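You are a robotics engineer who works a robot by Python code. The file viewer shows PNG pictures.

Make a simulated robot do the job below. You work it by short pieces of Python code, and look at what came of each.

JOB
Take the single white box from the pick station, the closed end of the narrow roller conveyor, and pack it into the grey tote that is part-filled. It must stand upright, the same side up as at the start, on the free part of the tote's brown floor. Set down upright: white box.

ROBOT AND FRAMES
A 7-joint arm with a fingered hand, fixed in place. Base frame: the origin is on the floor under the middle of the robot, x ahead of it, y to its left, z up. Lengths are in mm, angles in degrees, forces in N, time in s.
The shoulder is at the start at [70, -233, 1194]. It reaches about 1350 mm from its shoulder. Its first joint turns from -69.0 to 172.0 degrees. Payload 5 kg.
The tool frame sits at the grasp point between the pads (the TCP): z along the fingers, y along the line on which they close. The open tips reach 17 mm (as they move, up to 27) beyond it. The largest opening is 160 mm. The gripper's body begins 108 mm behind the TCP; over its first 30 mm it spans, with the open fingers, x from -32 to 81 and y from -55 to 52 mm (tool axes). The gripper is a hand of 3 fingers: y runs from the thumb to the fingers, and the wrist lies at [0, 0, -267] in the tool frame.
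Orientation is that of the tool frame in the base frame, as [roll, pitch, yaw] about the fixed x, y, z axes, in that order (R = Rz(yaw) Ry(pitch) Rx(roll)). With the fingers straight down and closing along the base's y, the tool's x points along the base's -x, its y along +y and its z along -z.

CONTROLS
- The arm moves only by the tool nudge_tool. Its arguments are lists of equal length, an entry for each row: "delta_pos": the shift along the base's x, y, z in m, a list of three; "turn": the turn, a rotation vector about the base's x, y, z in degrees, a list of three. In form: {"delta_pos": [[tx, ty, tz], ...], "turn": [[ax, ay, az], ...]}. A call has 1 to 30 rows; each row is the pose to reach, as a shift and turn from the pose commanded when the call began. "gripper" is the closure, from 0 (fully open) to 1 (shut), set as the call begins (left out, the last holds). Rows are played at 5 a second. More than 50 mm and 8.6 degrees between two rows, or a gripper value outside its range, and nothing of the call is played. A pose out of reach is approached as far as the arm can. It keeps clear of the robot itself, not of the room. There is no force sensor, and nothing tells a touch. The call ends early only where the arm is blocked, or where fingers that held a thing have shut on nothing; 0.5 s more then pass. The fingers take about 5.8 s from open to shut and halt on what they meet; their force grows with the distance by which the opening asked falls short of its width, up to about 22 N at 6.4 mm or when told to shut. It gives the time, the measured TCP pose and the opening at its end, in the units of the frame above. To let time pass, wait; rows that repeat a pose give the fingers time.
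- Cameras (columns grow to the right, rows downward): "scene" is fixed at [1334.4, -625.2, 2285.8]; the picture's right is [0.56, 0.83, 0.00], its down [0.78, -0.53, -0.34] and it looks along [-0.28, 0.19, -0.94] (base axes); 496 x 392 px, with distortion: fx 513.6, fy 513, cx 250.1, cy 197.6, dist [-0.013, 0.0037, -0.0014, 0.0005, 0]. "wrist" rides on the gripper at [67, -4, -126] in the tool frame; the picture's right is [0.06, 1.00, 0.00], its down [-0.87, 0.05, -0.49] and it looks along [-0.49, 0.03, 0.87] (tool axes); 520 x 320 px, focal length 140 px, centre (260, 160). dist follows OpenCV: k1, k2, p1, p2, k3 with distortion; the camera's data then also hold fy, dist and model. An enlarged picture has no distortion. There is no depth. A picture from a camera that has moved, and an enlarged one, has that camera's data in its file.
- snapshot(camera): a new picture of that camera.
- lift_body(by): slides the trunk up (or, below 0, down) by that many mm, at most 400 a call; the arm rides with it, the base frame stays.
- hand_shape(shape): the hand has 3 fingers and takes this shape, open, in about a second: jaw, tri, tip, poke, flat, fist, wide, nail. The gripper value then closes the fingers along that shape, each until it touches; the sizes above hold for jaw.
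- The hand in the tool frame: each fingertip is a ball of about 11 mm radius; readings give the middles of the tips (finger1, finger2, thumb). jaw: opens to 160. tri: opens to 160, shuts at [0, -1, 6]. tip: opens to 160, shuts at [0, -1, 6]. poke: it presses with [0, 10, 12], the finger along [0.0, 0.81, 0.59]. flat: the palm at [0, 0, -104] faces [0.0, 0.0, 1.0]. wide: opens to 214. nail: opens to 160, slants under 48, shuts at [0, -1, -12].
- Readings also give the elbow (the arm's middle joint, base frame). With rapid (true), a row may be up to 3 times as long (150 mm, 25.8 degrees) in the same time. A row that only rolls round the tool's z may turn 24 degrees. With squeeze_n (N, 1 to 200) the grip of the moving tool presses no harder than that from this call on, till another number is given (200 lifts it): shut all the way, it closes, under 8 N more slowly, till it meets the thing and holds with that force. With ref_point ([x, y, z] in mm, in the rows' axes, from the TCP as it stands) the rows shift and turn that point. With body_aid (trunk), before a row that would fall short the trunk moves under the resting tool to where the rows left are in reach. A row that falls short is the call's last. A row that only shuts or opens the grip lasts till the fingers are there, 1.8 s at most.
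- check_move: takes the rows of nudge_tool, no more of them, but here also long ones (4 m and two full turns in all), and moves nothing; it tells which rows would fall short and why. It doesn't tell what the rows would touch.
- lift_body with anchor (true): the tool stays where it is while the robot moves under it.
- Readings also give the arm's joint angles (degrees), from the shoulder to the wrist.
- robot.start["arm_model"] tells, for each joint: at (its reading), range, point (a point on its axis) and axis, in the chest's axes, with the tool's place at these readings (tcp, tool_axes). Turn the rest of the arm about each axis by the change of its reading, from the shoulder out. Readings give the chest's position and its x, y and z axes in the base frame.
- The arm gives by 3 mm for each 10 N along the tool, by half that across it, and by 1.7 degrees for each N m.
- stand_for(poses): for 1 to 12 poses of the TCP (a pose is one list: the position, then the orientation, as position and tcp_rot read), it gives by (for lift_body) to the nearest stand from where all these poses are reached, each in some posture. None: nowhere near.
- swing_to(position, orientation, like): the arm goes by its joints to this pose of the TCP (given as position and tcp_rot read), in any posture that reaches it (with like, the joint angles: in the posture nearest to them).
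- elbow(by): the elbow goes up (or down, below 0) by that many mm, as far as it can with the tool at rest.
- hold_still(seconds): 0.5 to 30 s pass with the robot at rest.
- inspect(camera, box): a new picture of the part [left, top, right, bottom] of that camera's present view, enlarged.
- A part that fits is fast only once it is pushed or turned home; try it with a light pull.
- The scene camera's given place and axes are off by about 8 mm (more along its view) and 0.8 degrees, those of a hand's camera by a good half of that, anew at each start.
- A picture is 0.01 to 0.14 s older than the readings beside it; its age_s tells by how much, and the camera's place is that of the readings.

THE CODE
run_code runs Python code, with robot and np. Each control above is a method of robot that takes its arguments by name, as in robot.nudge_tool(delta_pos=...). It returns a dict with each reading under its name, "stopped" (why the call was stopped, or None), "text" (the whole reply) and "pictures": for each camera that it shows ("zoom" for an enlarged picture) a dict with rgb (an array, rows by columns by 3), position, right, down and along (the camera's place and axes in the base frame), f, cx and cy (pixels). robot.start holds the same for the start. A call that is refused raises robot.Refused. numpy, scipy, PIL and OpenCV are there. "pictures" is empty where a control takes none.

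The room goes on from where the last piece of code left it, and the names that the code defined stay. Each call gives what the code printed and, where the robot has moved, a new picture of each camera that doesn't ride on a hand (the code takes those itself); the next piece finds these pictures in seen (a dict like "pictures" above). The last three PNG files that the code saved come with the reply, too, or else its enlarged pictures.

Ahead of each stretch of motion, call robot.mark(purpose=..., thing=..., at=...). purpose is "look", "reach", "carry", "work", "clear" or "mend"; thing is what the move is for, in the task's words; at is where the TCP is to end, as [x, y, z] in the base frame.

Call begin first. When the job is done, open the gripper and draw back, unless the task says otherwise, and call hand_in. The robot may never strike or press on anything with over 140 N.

Request:
begin()

```text
The code runs in /workdir/runs/start0.
clock: 0.0
position: [827.0, -489.8, 943.5]
tcp_rot: [-180.0, -0.1, 179.9]
grip_width: 159.8
shape: jaw
fingertips: [[15.5, 89.8, 7.1], [-15.1, 90.2, 6.8], [-0.5, -91.9, 5.3]]
joint angles: [114.9, 50.5, -117.0, 85.5, -83.9, 15.8, 32.2]
elbow: [428.0, -645.1, 1340.2]
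trunk travel left (down, up): [-584.0, 356.0]
chest position: [5.5, -6.9, 1193.1]
chest axes: [[1.0, -0.0002, -0.0045], [0.0002, 1.0, 0.0051], [0.0045, -0.0051, 1.0]]
at 0 s; pictures: scene
```

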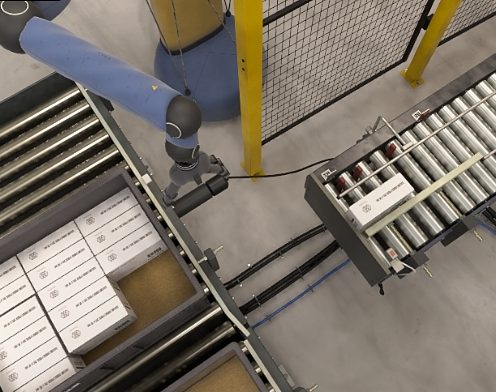

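```python
from PIL import Image
import json
print({k:v for k,v in robot.start.items() if k not in('pictures',)})
s=robot.snapshot(camera='scene'); S=s['pictures']['scene']
print({k:v for k,v in S.items() if k!='rgb'})
w=robot.snapshot(camera='wrist'); W0=w['pictures']['wrist']
print({k:v for k,v in W0.items() if k!='rgb'})
Image.fromarray(S['rgb']).resize((1488,1176),Image.LANCZOS).save('scene.png')
Image.fromarray(W0['rgb']).resize((1560,960),Image.LANCZOS).save('wrist.png')
```

```text
{'stopped': None, 'text': 'clock: 0.0\nposition: [827.0, -489.8, 943.5]\ntcp_rot: [-180.0, -0.1, 179.9]\ngrip_width: 159.8\nshape: jaw\nfingertips: [[15.5, 89.8, 7.1], [-15.1, 90.2, 6.8], [-0.5, -91.9, 5.3]]\njoint angles: [114.9, 50.5, -117.0, 85.5, -83.9, 15.8, 32.2]\nelbow: [428.0, -645.1, 1340.2]\ntrunk travel left (down, up): [-584.0, 356.0]\nchest position: [5.5, -6.9, 1193.1]\nchest axes: [[1.0, -0.0002, -0.0045], [0.0002, 1.0, 0.0051], [0.0045, -0.0051, 1.0]]', 'clock': 0.0, 'position': [827.0, -489.8, 943.5], 'tcp_rot': [-180.0, -0.1, 179.9], 'grip_width': 159.8, 'shape': 'jaw', 'fingertips': [[15.5, 89.8, 7.1], [-15.1, 90.2, 6.8], [-0.5, -91.9, 5.3]], 'joint angles': [114.9, 50.5, -117.0, 85.5, -83.9, 15.8, 32.2], 'elbow': [428.0, -645.1, 1340.2], 'trunk travel left (down, up)': [-584.0, 356.0], 'chest position': [5.5, -6.9, 1193.1], 'chest axes': [[1.0, -0.0002, -0.0045], [0.0002, 1.0, 0.0051], [0.0045, -0.0051, 1.0]], 'arm_model': {'at': [114.94, 50.46, -117.03, 85.48, -83.94, 15.78, 32.19], 'range': [[-66.0, 170.0], [-23.0, 147.0], [-147.0, 147.0], [2.0, 144.0], [-84.0, 84.0], [-115.0, 115.0], [-172.0, 172.0]], 'point': [[64.6, -139.1, 1.6], [64.6, -227.1, 2.0], [161.6, -356.8, 48.4], [418.7, -638.1, 151.9], [801.9, -454.9, 120.4], [816.3, -477.4, 30.1], [816.7, -478.0, -24.9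]], 'axis': [[0.0, -1.0, 0.0051], [0.4258, -0.0046, -0.9048], [0.576, -0.7698, 0.275], [-0.0622, 0.2942, 0.9537], [0.5099, -0.8121, 0.2838], [0.8466, 0.5322, 0.0018], [0.0081, -0.0095, -0.9999]], 'slides': [False, False, False, False, False, False, False], 'tcp': [818.4, -480.0, -236.7], 'tool_axes': [[-1.0, 0.0005, -0.0081], [0.0006, 1.0, -0.0095], [0.0081, -0.0095, -0.9999]]}}
{'position': array([1334.4, -625.2, 2285.8]), 'right': array([0.5633, 0.8262, 0.    ]), 'down': array([ 0.7781, -0.5305, -0.3365]), 'along': array([-0.278 ,  0.1895, -0.9417]), 'f': 513.6, 'cx': 250.1, 'cy': 197.6, 'fy': 513.0, 'dist': array([-0.013 ,  0.0037, -0.0014,  0.0005,  0.    ]), 'model': 'radial', 'age_s': 0.015}
{'position': array([ 759.7, -494.4, 1069.6]), 'right': array([-0.0616,  0.9981,  0.002 ]), 'down': array([0.8694, 0.0526, 0.4914]), 'along': array([ 0.4904,  0.032 , -0.8709]), 'f': 140.1, 'cx': 260.0, 'cy': 160.0, 'age_s': 0.048}
at 0 s; pictures: scene.png, wrist.png
```

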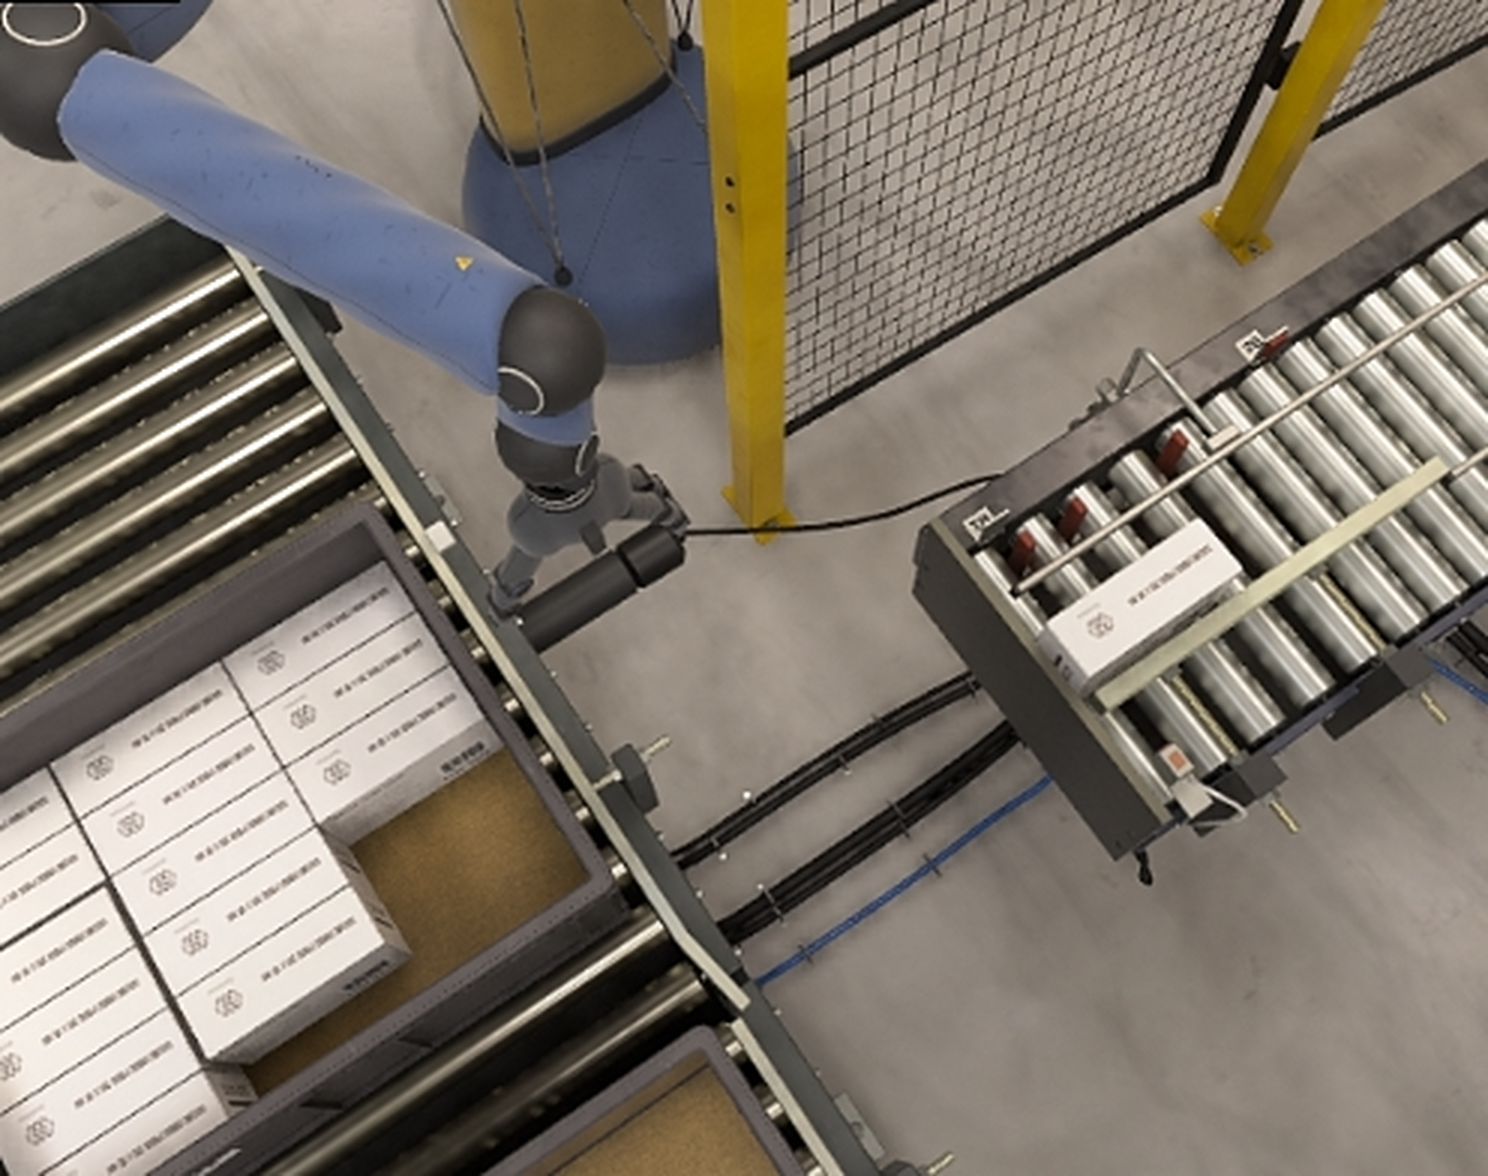

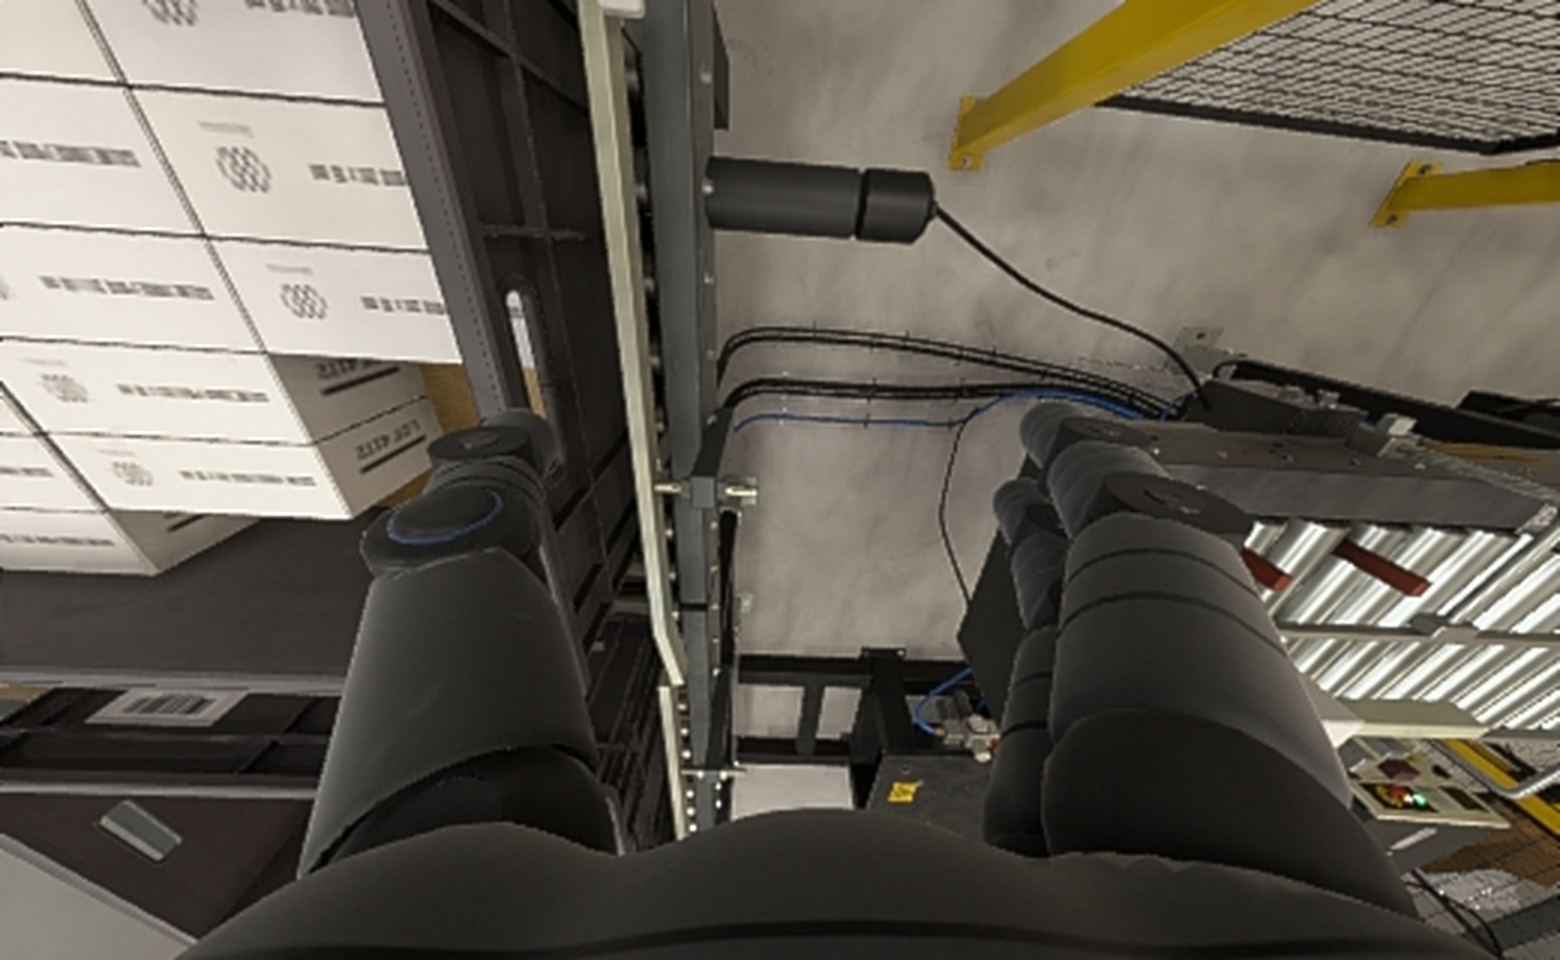

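```python
Z={}
def zoom(name,cam,box):
    r=robot.inspect(camera=cam,box=box); p=r['pictures']['zoom']; Z[name]=p
    Image.fromarray(p['rgb']).save(name+'.png'); print(name,p['rgb'].shape,{k:v for k,v in p.items() if k!='rgb'})
zoom('box','scene',[320,150,440,270])
zoom('tote','scene',[70,210,230,370])
zoom('wtote','wrist',[40,40,200,200])
```

```text
box (388, 496, 3) {'position': array([1334.4, -625.2, 2285.8]), 'right': array([0.5633, 0.8262, 0.    ]), 'down': array([ 0.7781, -0.5305, -0.3365]), 'along': array([-0.278 ,  0.1895, -0.9417]), 'f': 1654.2, 'cx': -171.0, 'cy': 153.5, 'age_s': 0.015}
tote (388, 496, 3) {'position': array([1334.4, -625.2, 2285.8]), 'right': array([0.5633, 0.8262, 0.    ]), 'down': array([ 0.7781, -0.5305, -0.3365]), 'along': array([-0.278 ,  0.1895, -0.9417]), 'f': 1237.1, 'cx': 490.1, 'cy': -30.1, 'age_s': 0.015}
wtote (320, 520, 3) {'position': array([ 759.7, -494.4, 1069.6]), 'right': array([-0.0616,  0.9981,  0.002 ]), 'down': array([0.8694, 0.0526, 0.4914]), 'along': array([ 0.4904,  0.032 , -0.8709]), 'f': 280.1, 'cx': 520.0, 'cy': 240.0, 'age_s': 0.048}
at 0 s; pictures: box.png, tote.png, wtote.png
```

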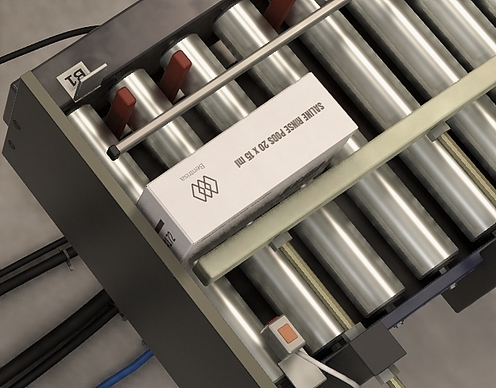

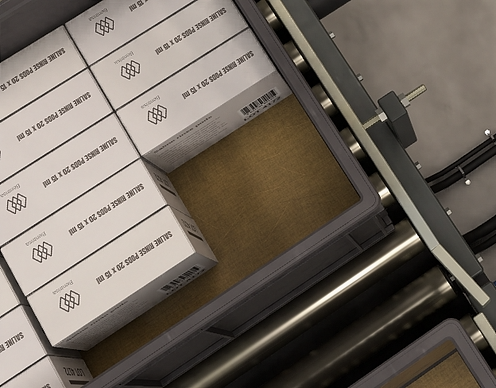

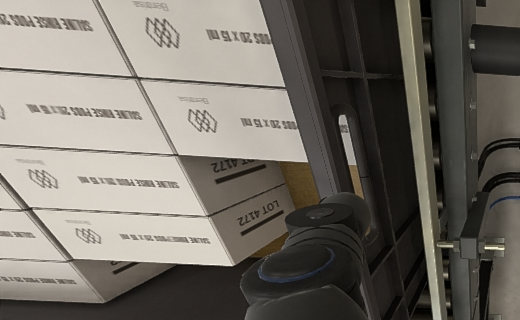

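```python
import cv2
def zoom(name,cam,box,k=3,save=True):
    r=robot.inspect(camera=cam,box=box); p=r['pictures']['zoom']; Z[name]=p
    h,w=p['rgb'].shape[:2]
    if save: Image.fromarray(p['rgb']).resize((w*k,h*k),Image.BICUBIC).save(name+'.png')
    print(name,p['rgb'].shape,p['f'],p['cx'],p['cy'])
def ray(p,u,v,k=3):
    # u,v pixel on k-times upscaled image
    u=(u+0.5)/k-0.5; v=(v+0.5)/k-0.5
    x=(u-p['cx'])/p['f']; y=(v-p['cy'])/p.get('fy',p['f'])
    d=np.array(p['along'])+x*np.array(p['right'])+y*np.array(p['down'])
    return np.array(p['position'],float),d/np.linalg.norm(d)
def atz(r,z):
    o,d=r; return o+d*(z-o[2])/d[2]
def tri(*rs):
    A=np.zeros((3,3));b=np.zeros(3)
    for o,d in rs:
        M=np.eye(3)-np.outer(d,d);A+=M;b+=M@o
    X=np.linalg.solve(A,b)
    return X.round(1),[round(float(np.linalg.norm(np.cross(X-o,d))),1) for o,d in rs]
def proj(p,X,k=3):
    v=np.array(X,float)-p['position']; z=v@p['along']
    u=p['cx']+p['f']*(v@p['right'])/z; w=p['cy']+p.get('fy',p['f'])*(v@p['down'])/z
    return np.array([(u+.5)*k-.5,(w+.5)*k-.5])
zoom('box','scene',[335,165,425,245])
zoom('tote','scene',[60,200,230,370])
zoom('wtote','wrist',[40,70,200,200])
```

```text
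box (388, 496, 3) 2483.0 -380.4 157.8
tote (388, 496, 3) 1164.3 487.2 -5.6
wtote (320, 520, 3) 344.8 604.6 221.5
at 0 s; pictures: box.png, tote.png, wtote.png
```

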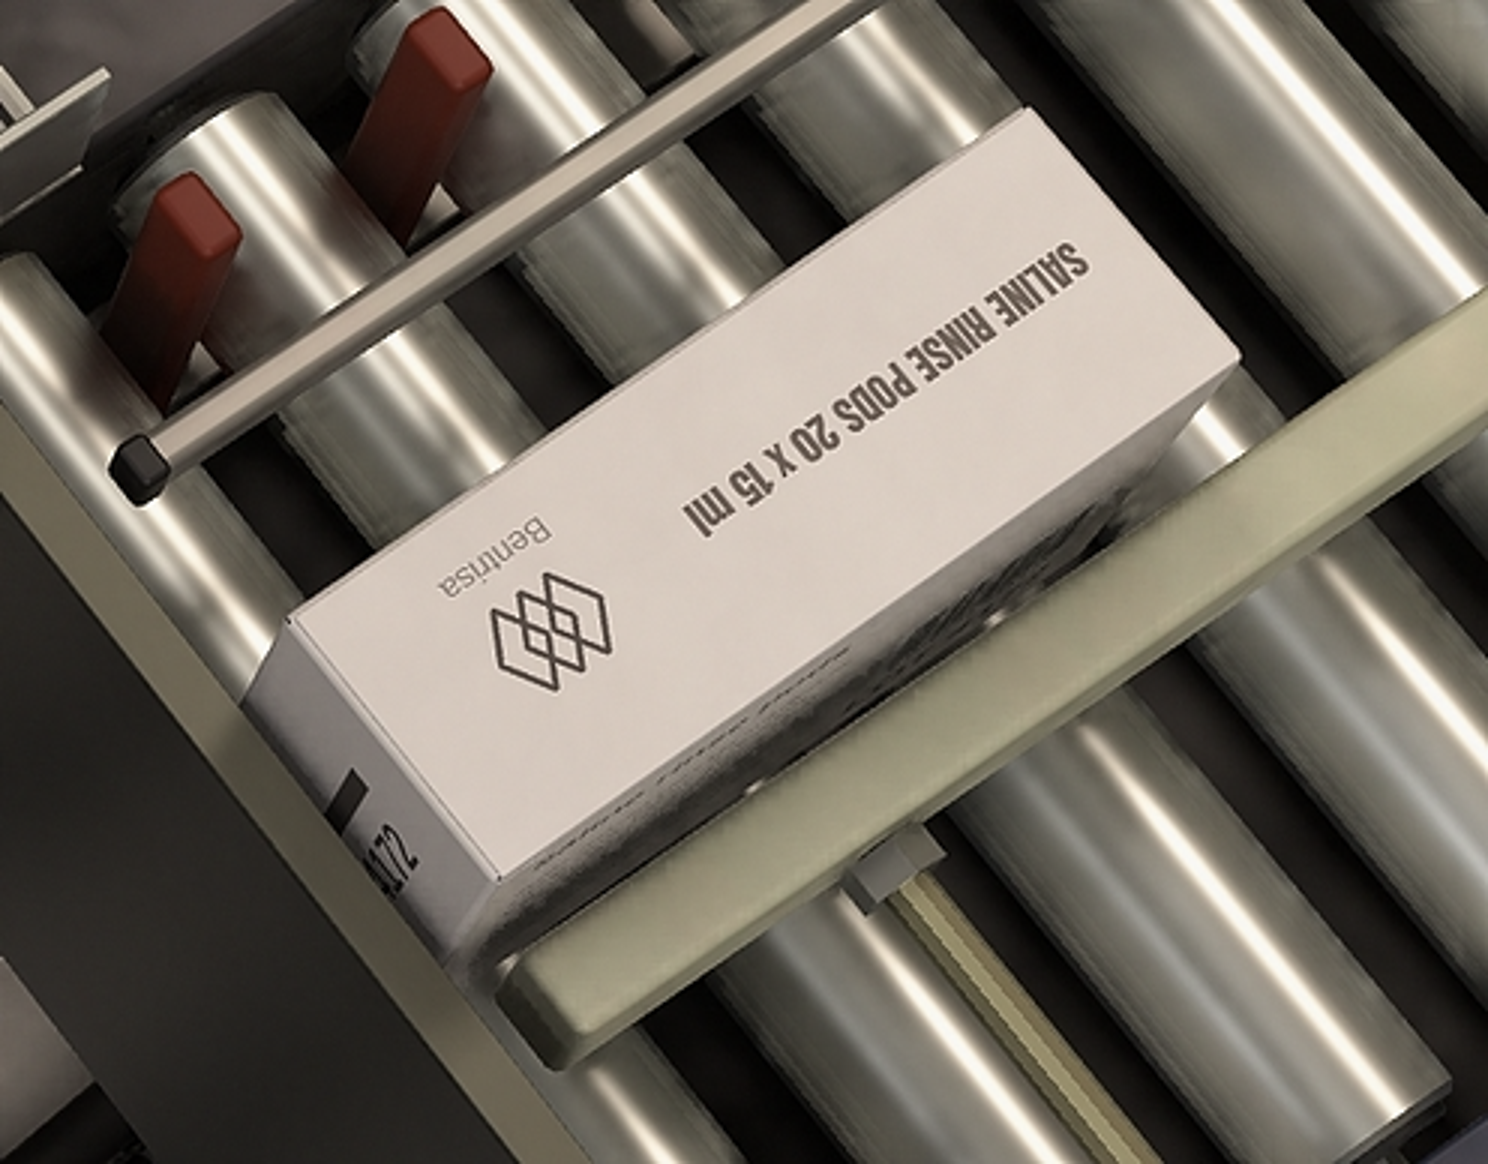

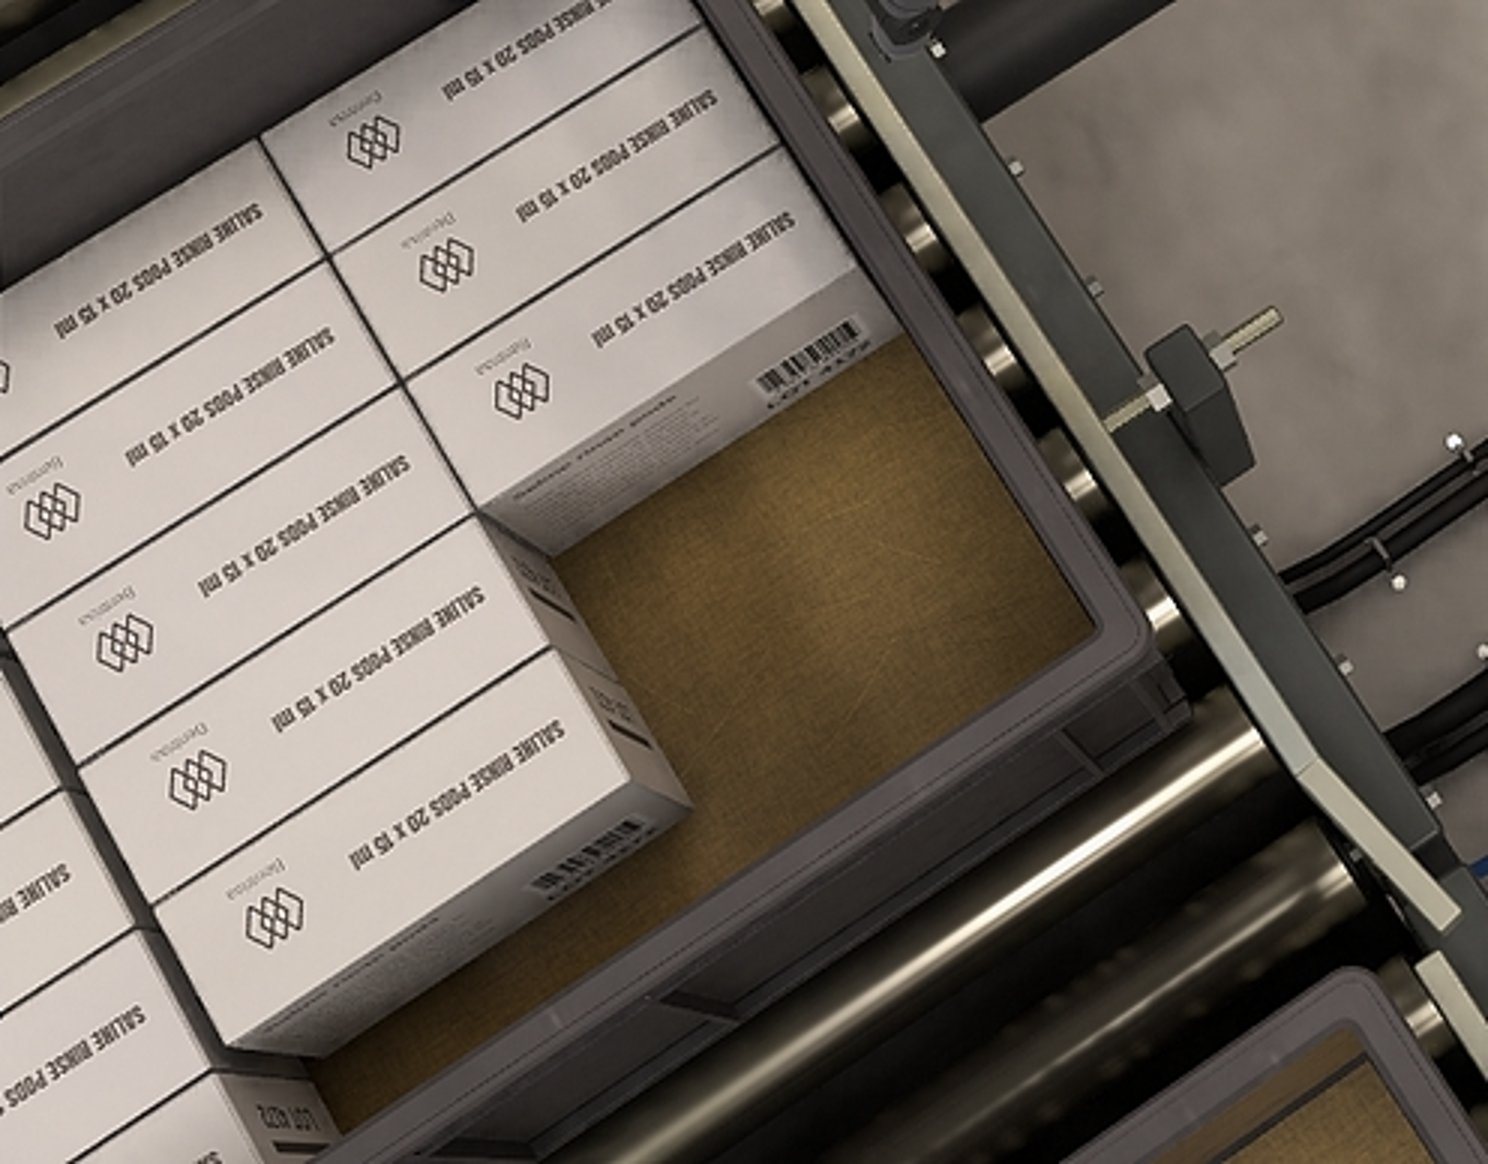

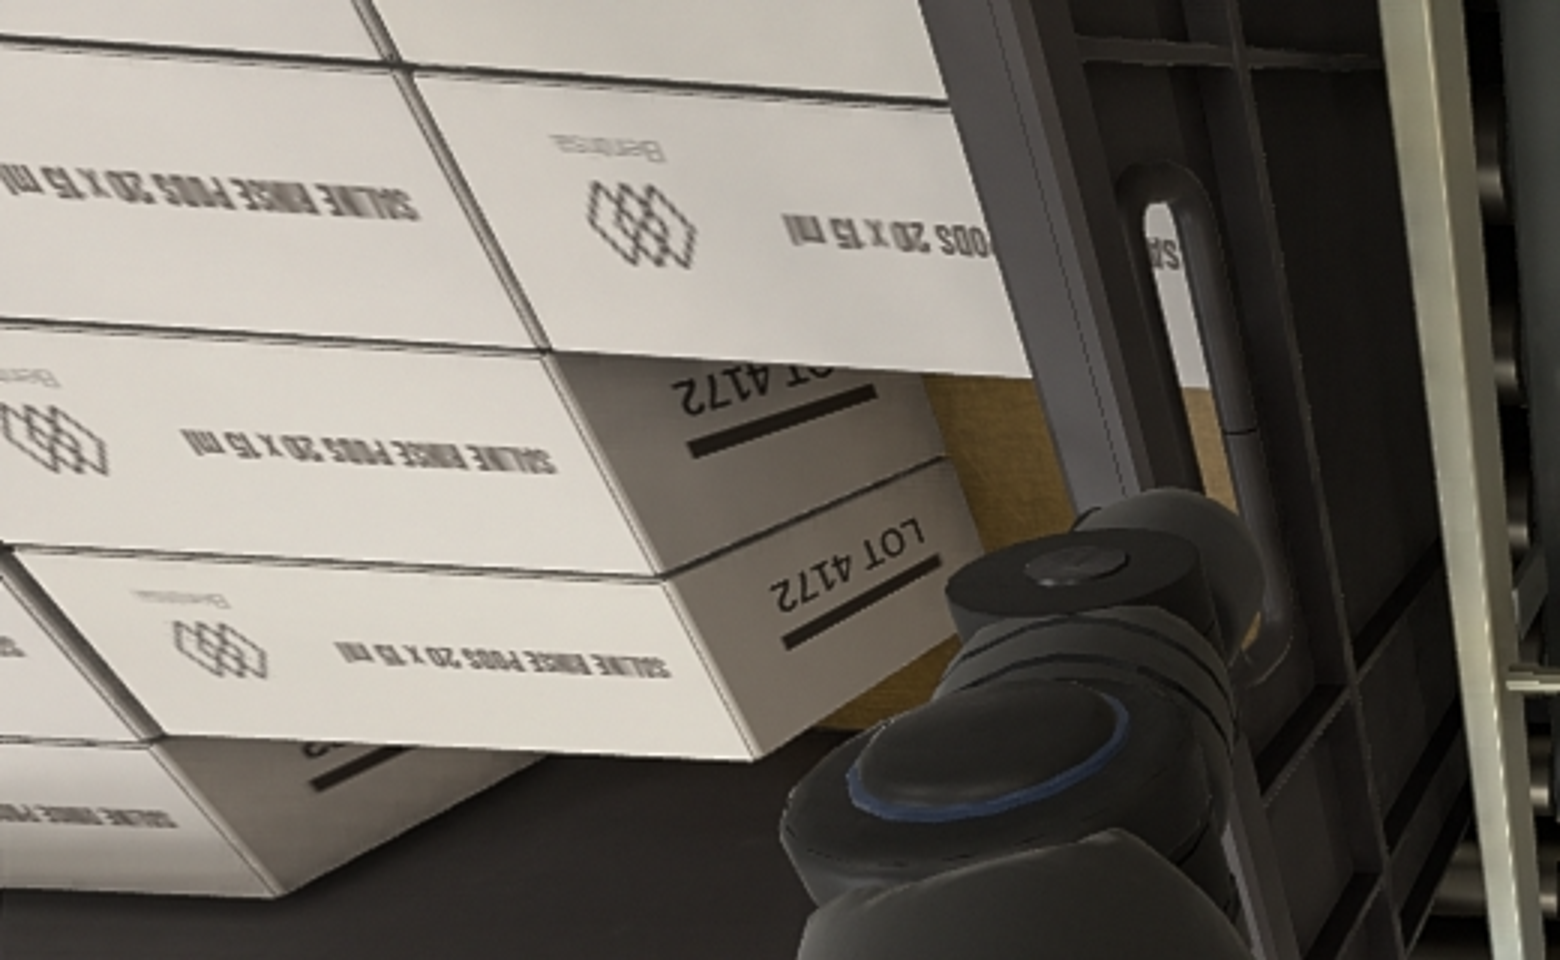

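```python
T=Z['tote'];WT=Z['wtote'];B=Z['box']
pairs={'j23':((401,382),(402,67)),'j34':((478,513),(548,351)),'c45':((553,646),(663,579)),'c5':((632,780),(754,760)),
'c5l':((229,1046),(163,736)),'c45l':((154,906),(12,547)),'logo3':((522,391),(641,224)),'logo5':((274,917),(220,650)),'b45':((622,685),(946,457))}
for k,(a,b) in pairs.items(): print(k,tri(ray(T,*a),ray(WT,*b)))
for z in (700,750,800,850,900):
    P=[atz(ray(B,*q),z) for q in [(289,617),(1027,107),(1242,355),(499,880)]]
    print(z,np.round(P,0).tolist(),[round(np.linalg.norm(P[i]-P[(i+1)%4]),1) for i in range(4)])
```

```text
j23 (array([ 780.9, -812.8,  795.4]), [5.1, 5.1])
j34 (array([ 847.2, -815.4,  791.8]), [7.7, 7.7])
c45 (array([ 914.2, -818.5,  789.3]), [8.9, 8.9])
c5 (array([ 981. , -820.6,  787.3]), [10.6, 10.6])
c5l (array([  982. , -1008.4,   787.4]), [8.4, 8.4])
c45l (array([  915.4, -1006.9,   787.3]), [7.0, 7.0])
logo3 (array([ 812.9, -772.5,  796. ]), [7.0, 7.0])
logo5 (array([ 947.3, -968.3,  787.9]), [7.7, 7.7])
b45 (array([ 915.2, -816.9,  675.3]), [10.5, 10.5])
700 [[1075.0, -60.0, 700.0], [1073.0, 157.0, 700.0], [1148.0, 158.0, 700.0], [1150.0, -60.0, 700.0]] [np.float64(216.7), np.float64(74.5), np.float64(217.2), np.float64(74.8)]
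750 [[1083.0, -78.0, 750.0], [1081.0, 132.0, 750.0], [1153.0, 133.0, 750.0], [1156.0, -77.0, 750.0]] [np.float64(209.8), np.float64(72.2), np.float64(210.4), np.float64(72.5)]
800 [[1091.0, -96.0, 800.0], [1089.0, 107.0, 800.0], [1159.0, 108.0, 800.0], [1162.0, -95.0, 800.0]] [np.float64(203.0), np.float64(69.8), np.float64(203.5), np.float64(70.1)]
850 [[1100.0, -114.0, 850.0], [1098.0, 83.0, 850.0], [1165.0, 84.0, 850.0], [1167.0, -113.0, 850.0]] [np.float64(196.2), np.float64(67.5), np.float64(196.7), np.float64(67.7)]
900 [[1108.0, -131.0, 900.0], [1106.0, 58.0, 900.0], [1171.0, 59.0, 900.0], [1173.0, -131.0, 900.0]] [np.float64(189.3), np.float64(65.1), np.float64(189.8), np.float64(65.4)]
at 0 s; pictures: none, as the robot has not moved
```

```python
zoom('hand','scene',[150,140,240,220])
zoom('wl','wrist',[110,100,270,200])
zoom('wr','wrist',[310,110,520,260])
```

```text
hand (388, 496, 3) 2485.5 514.7 278.9
wl (320, 520, 3) 448.2 484.0 192.0
wr (320, 520, 3) 298.8 -34.7 106.7
at 0 s; pictures: hand.png, wl.png, wr.png
```

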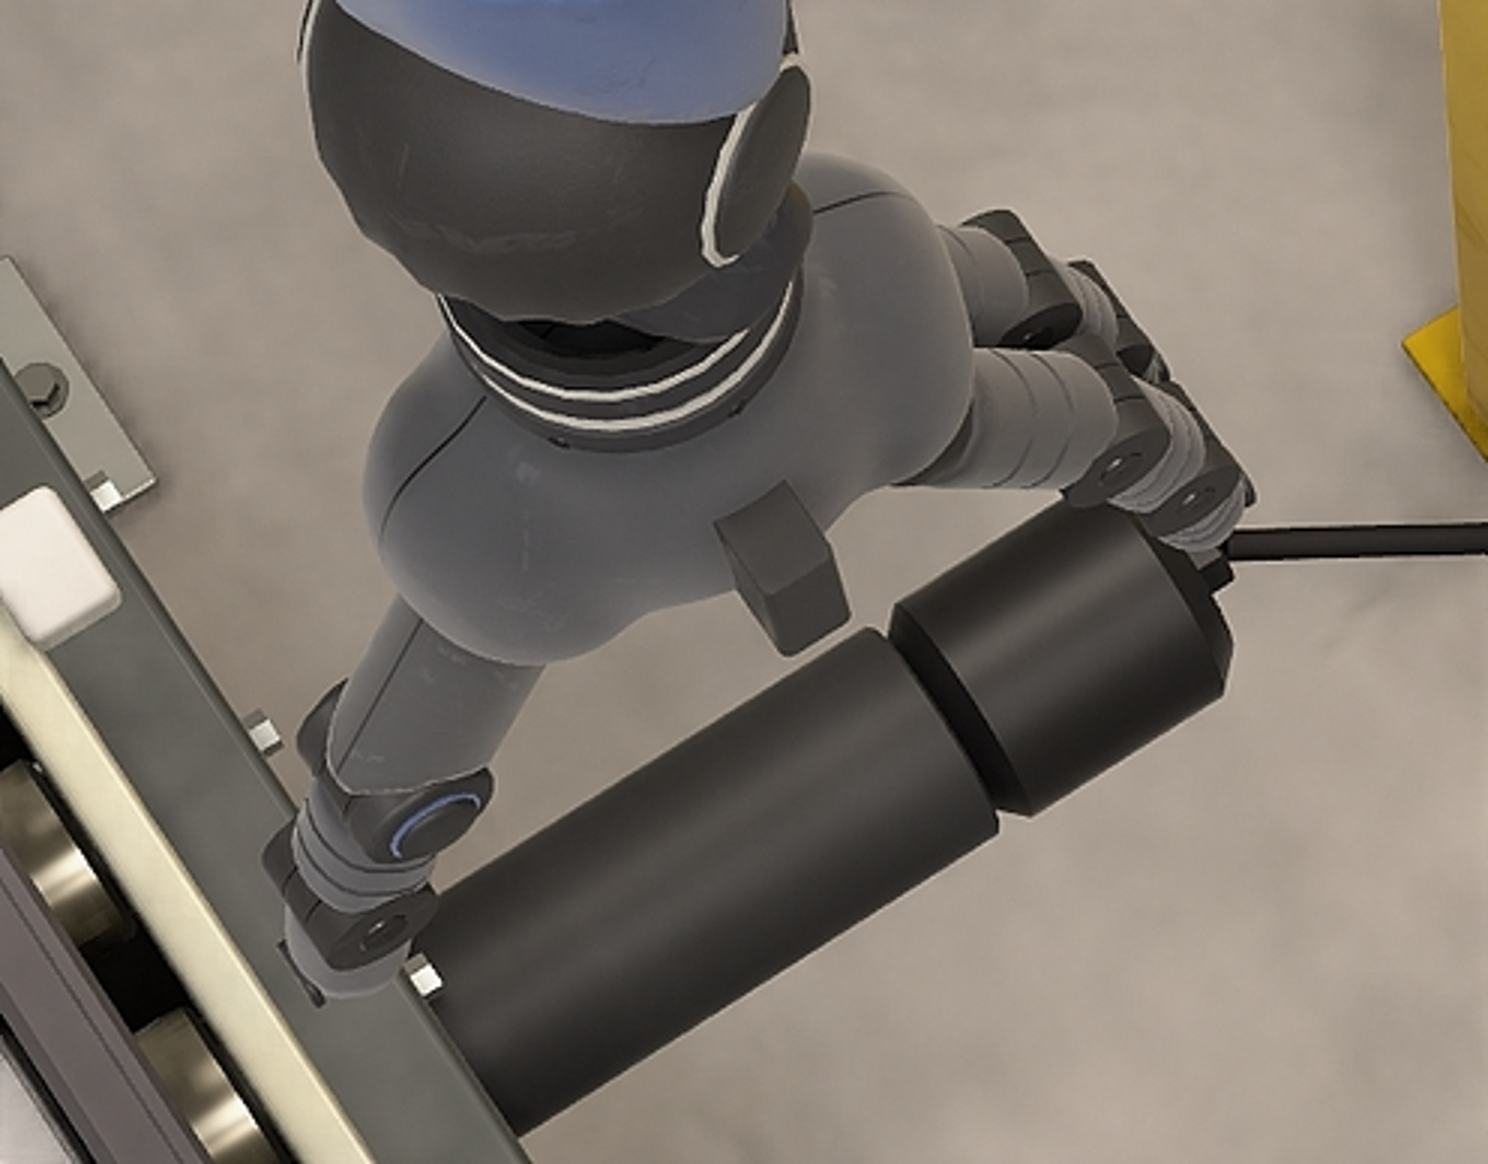

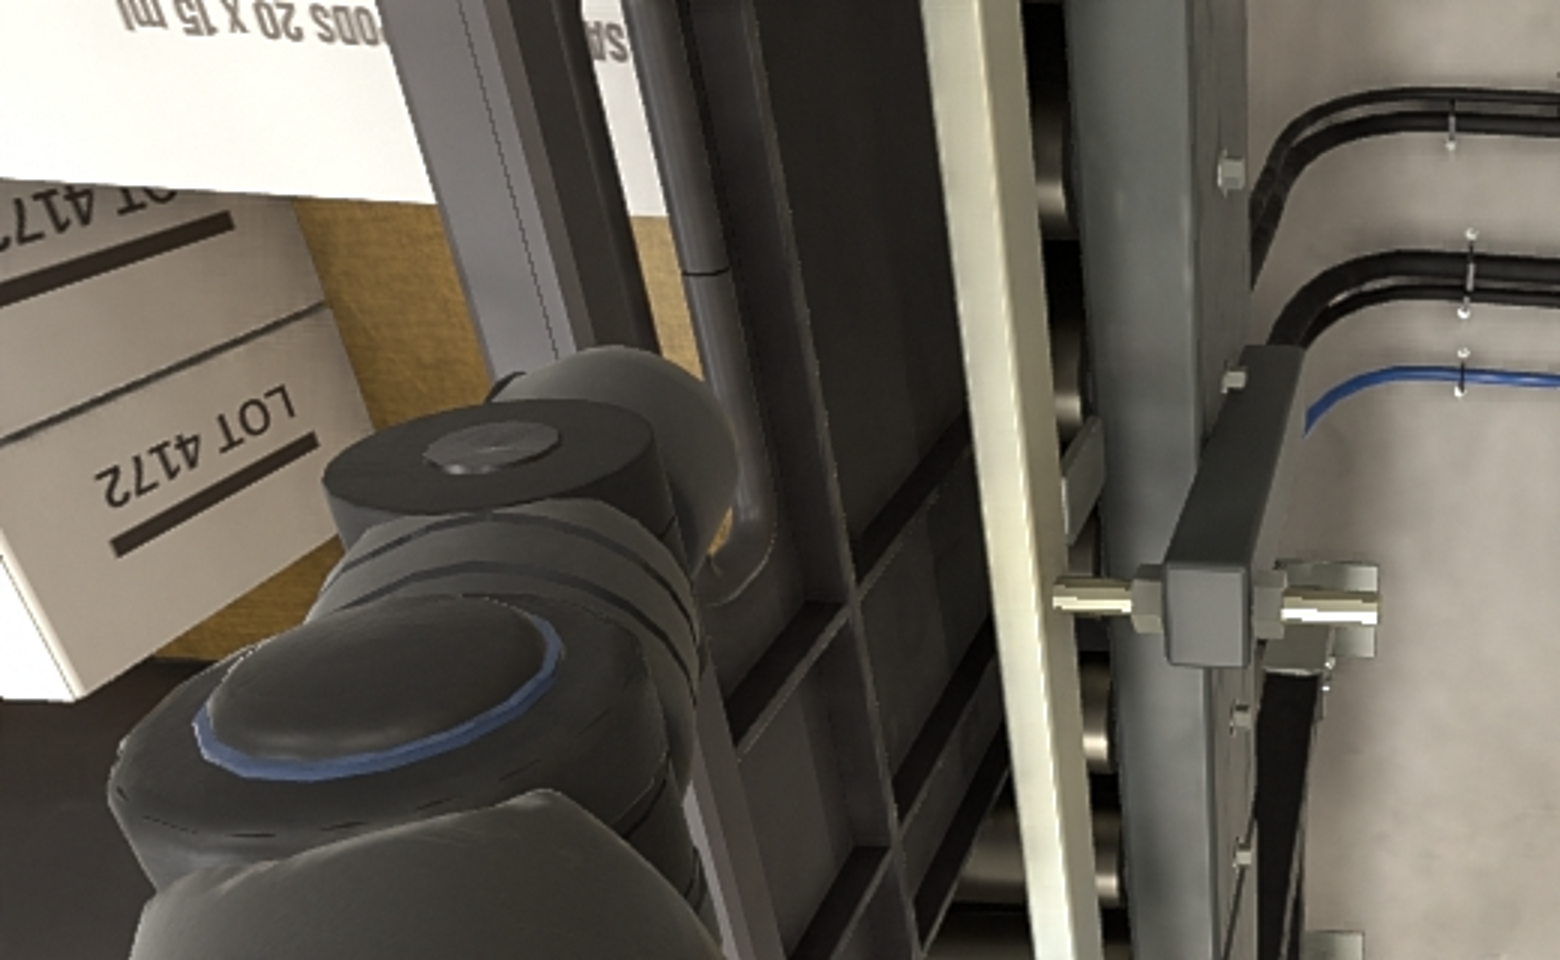

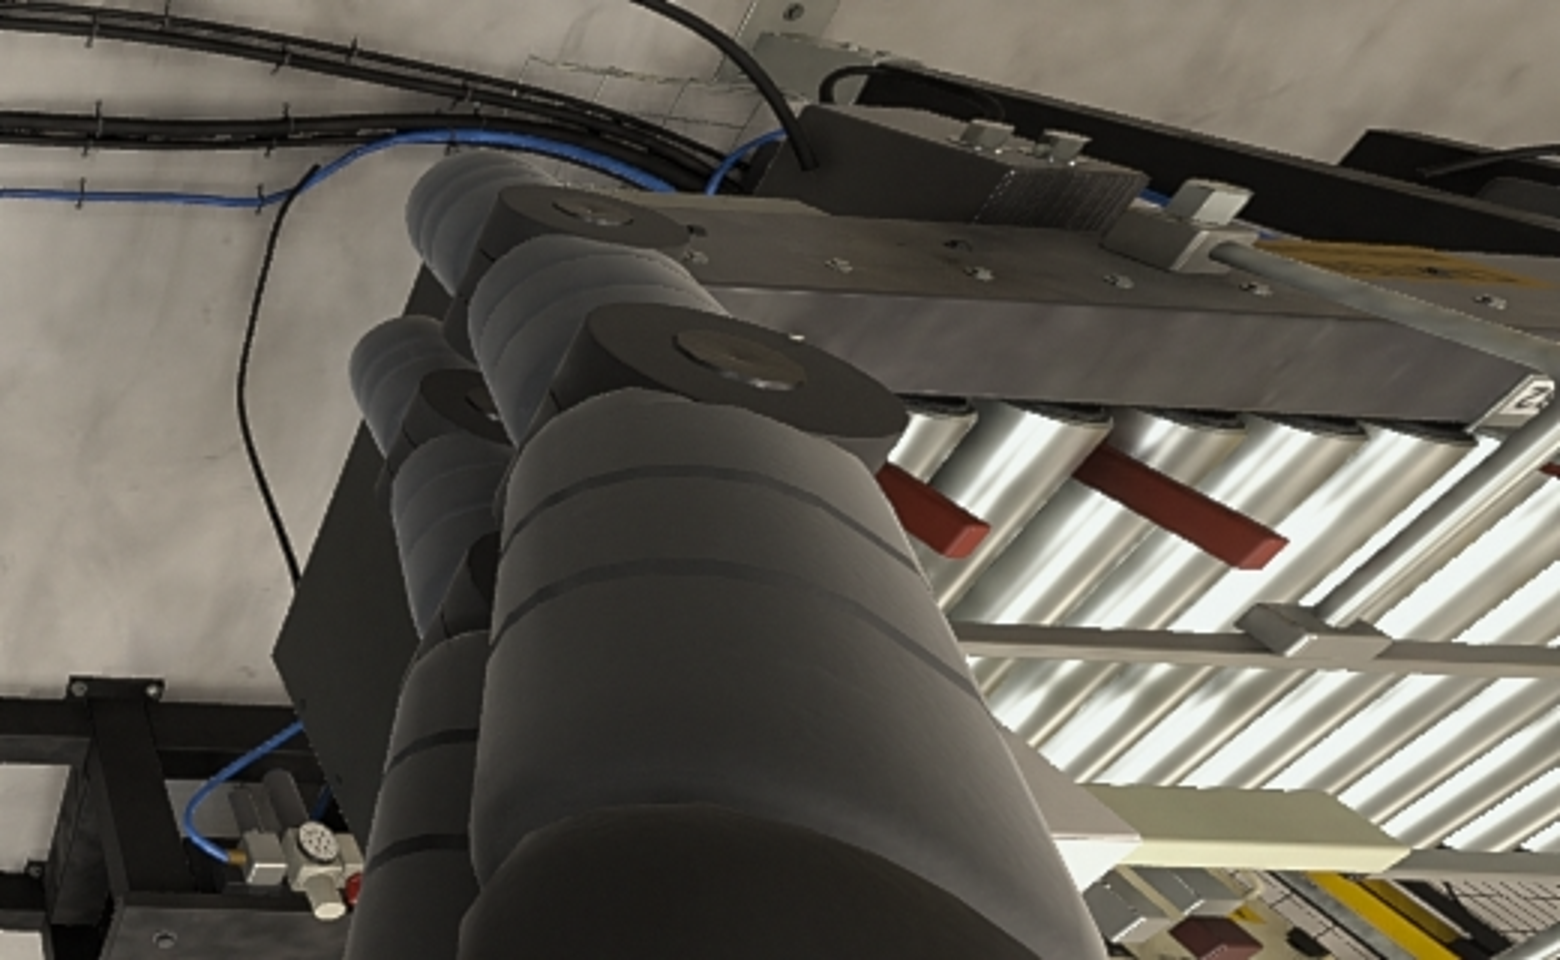

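```python
zoom('post','scene',[215,50,440,200])
zoom('wpost','wrist',[290,0,520,130])
zoom('conv','scene',[300,100,440,210])
```

```text
post (388, 496, 3) 1130.8 77.3 353.8
wpost (320, 520, 3) 316.7 -67.8 361.7
conv (388, 496, 3) 1807.9 -174.4 343.8
at 0 s; pictures: post.png, wpost.png, conv.png
```

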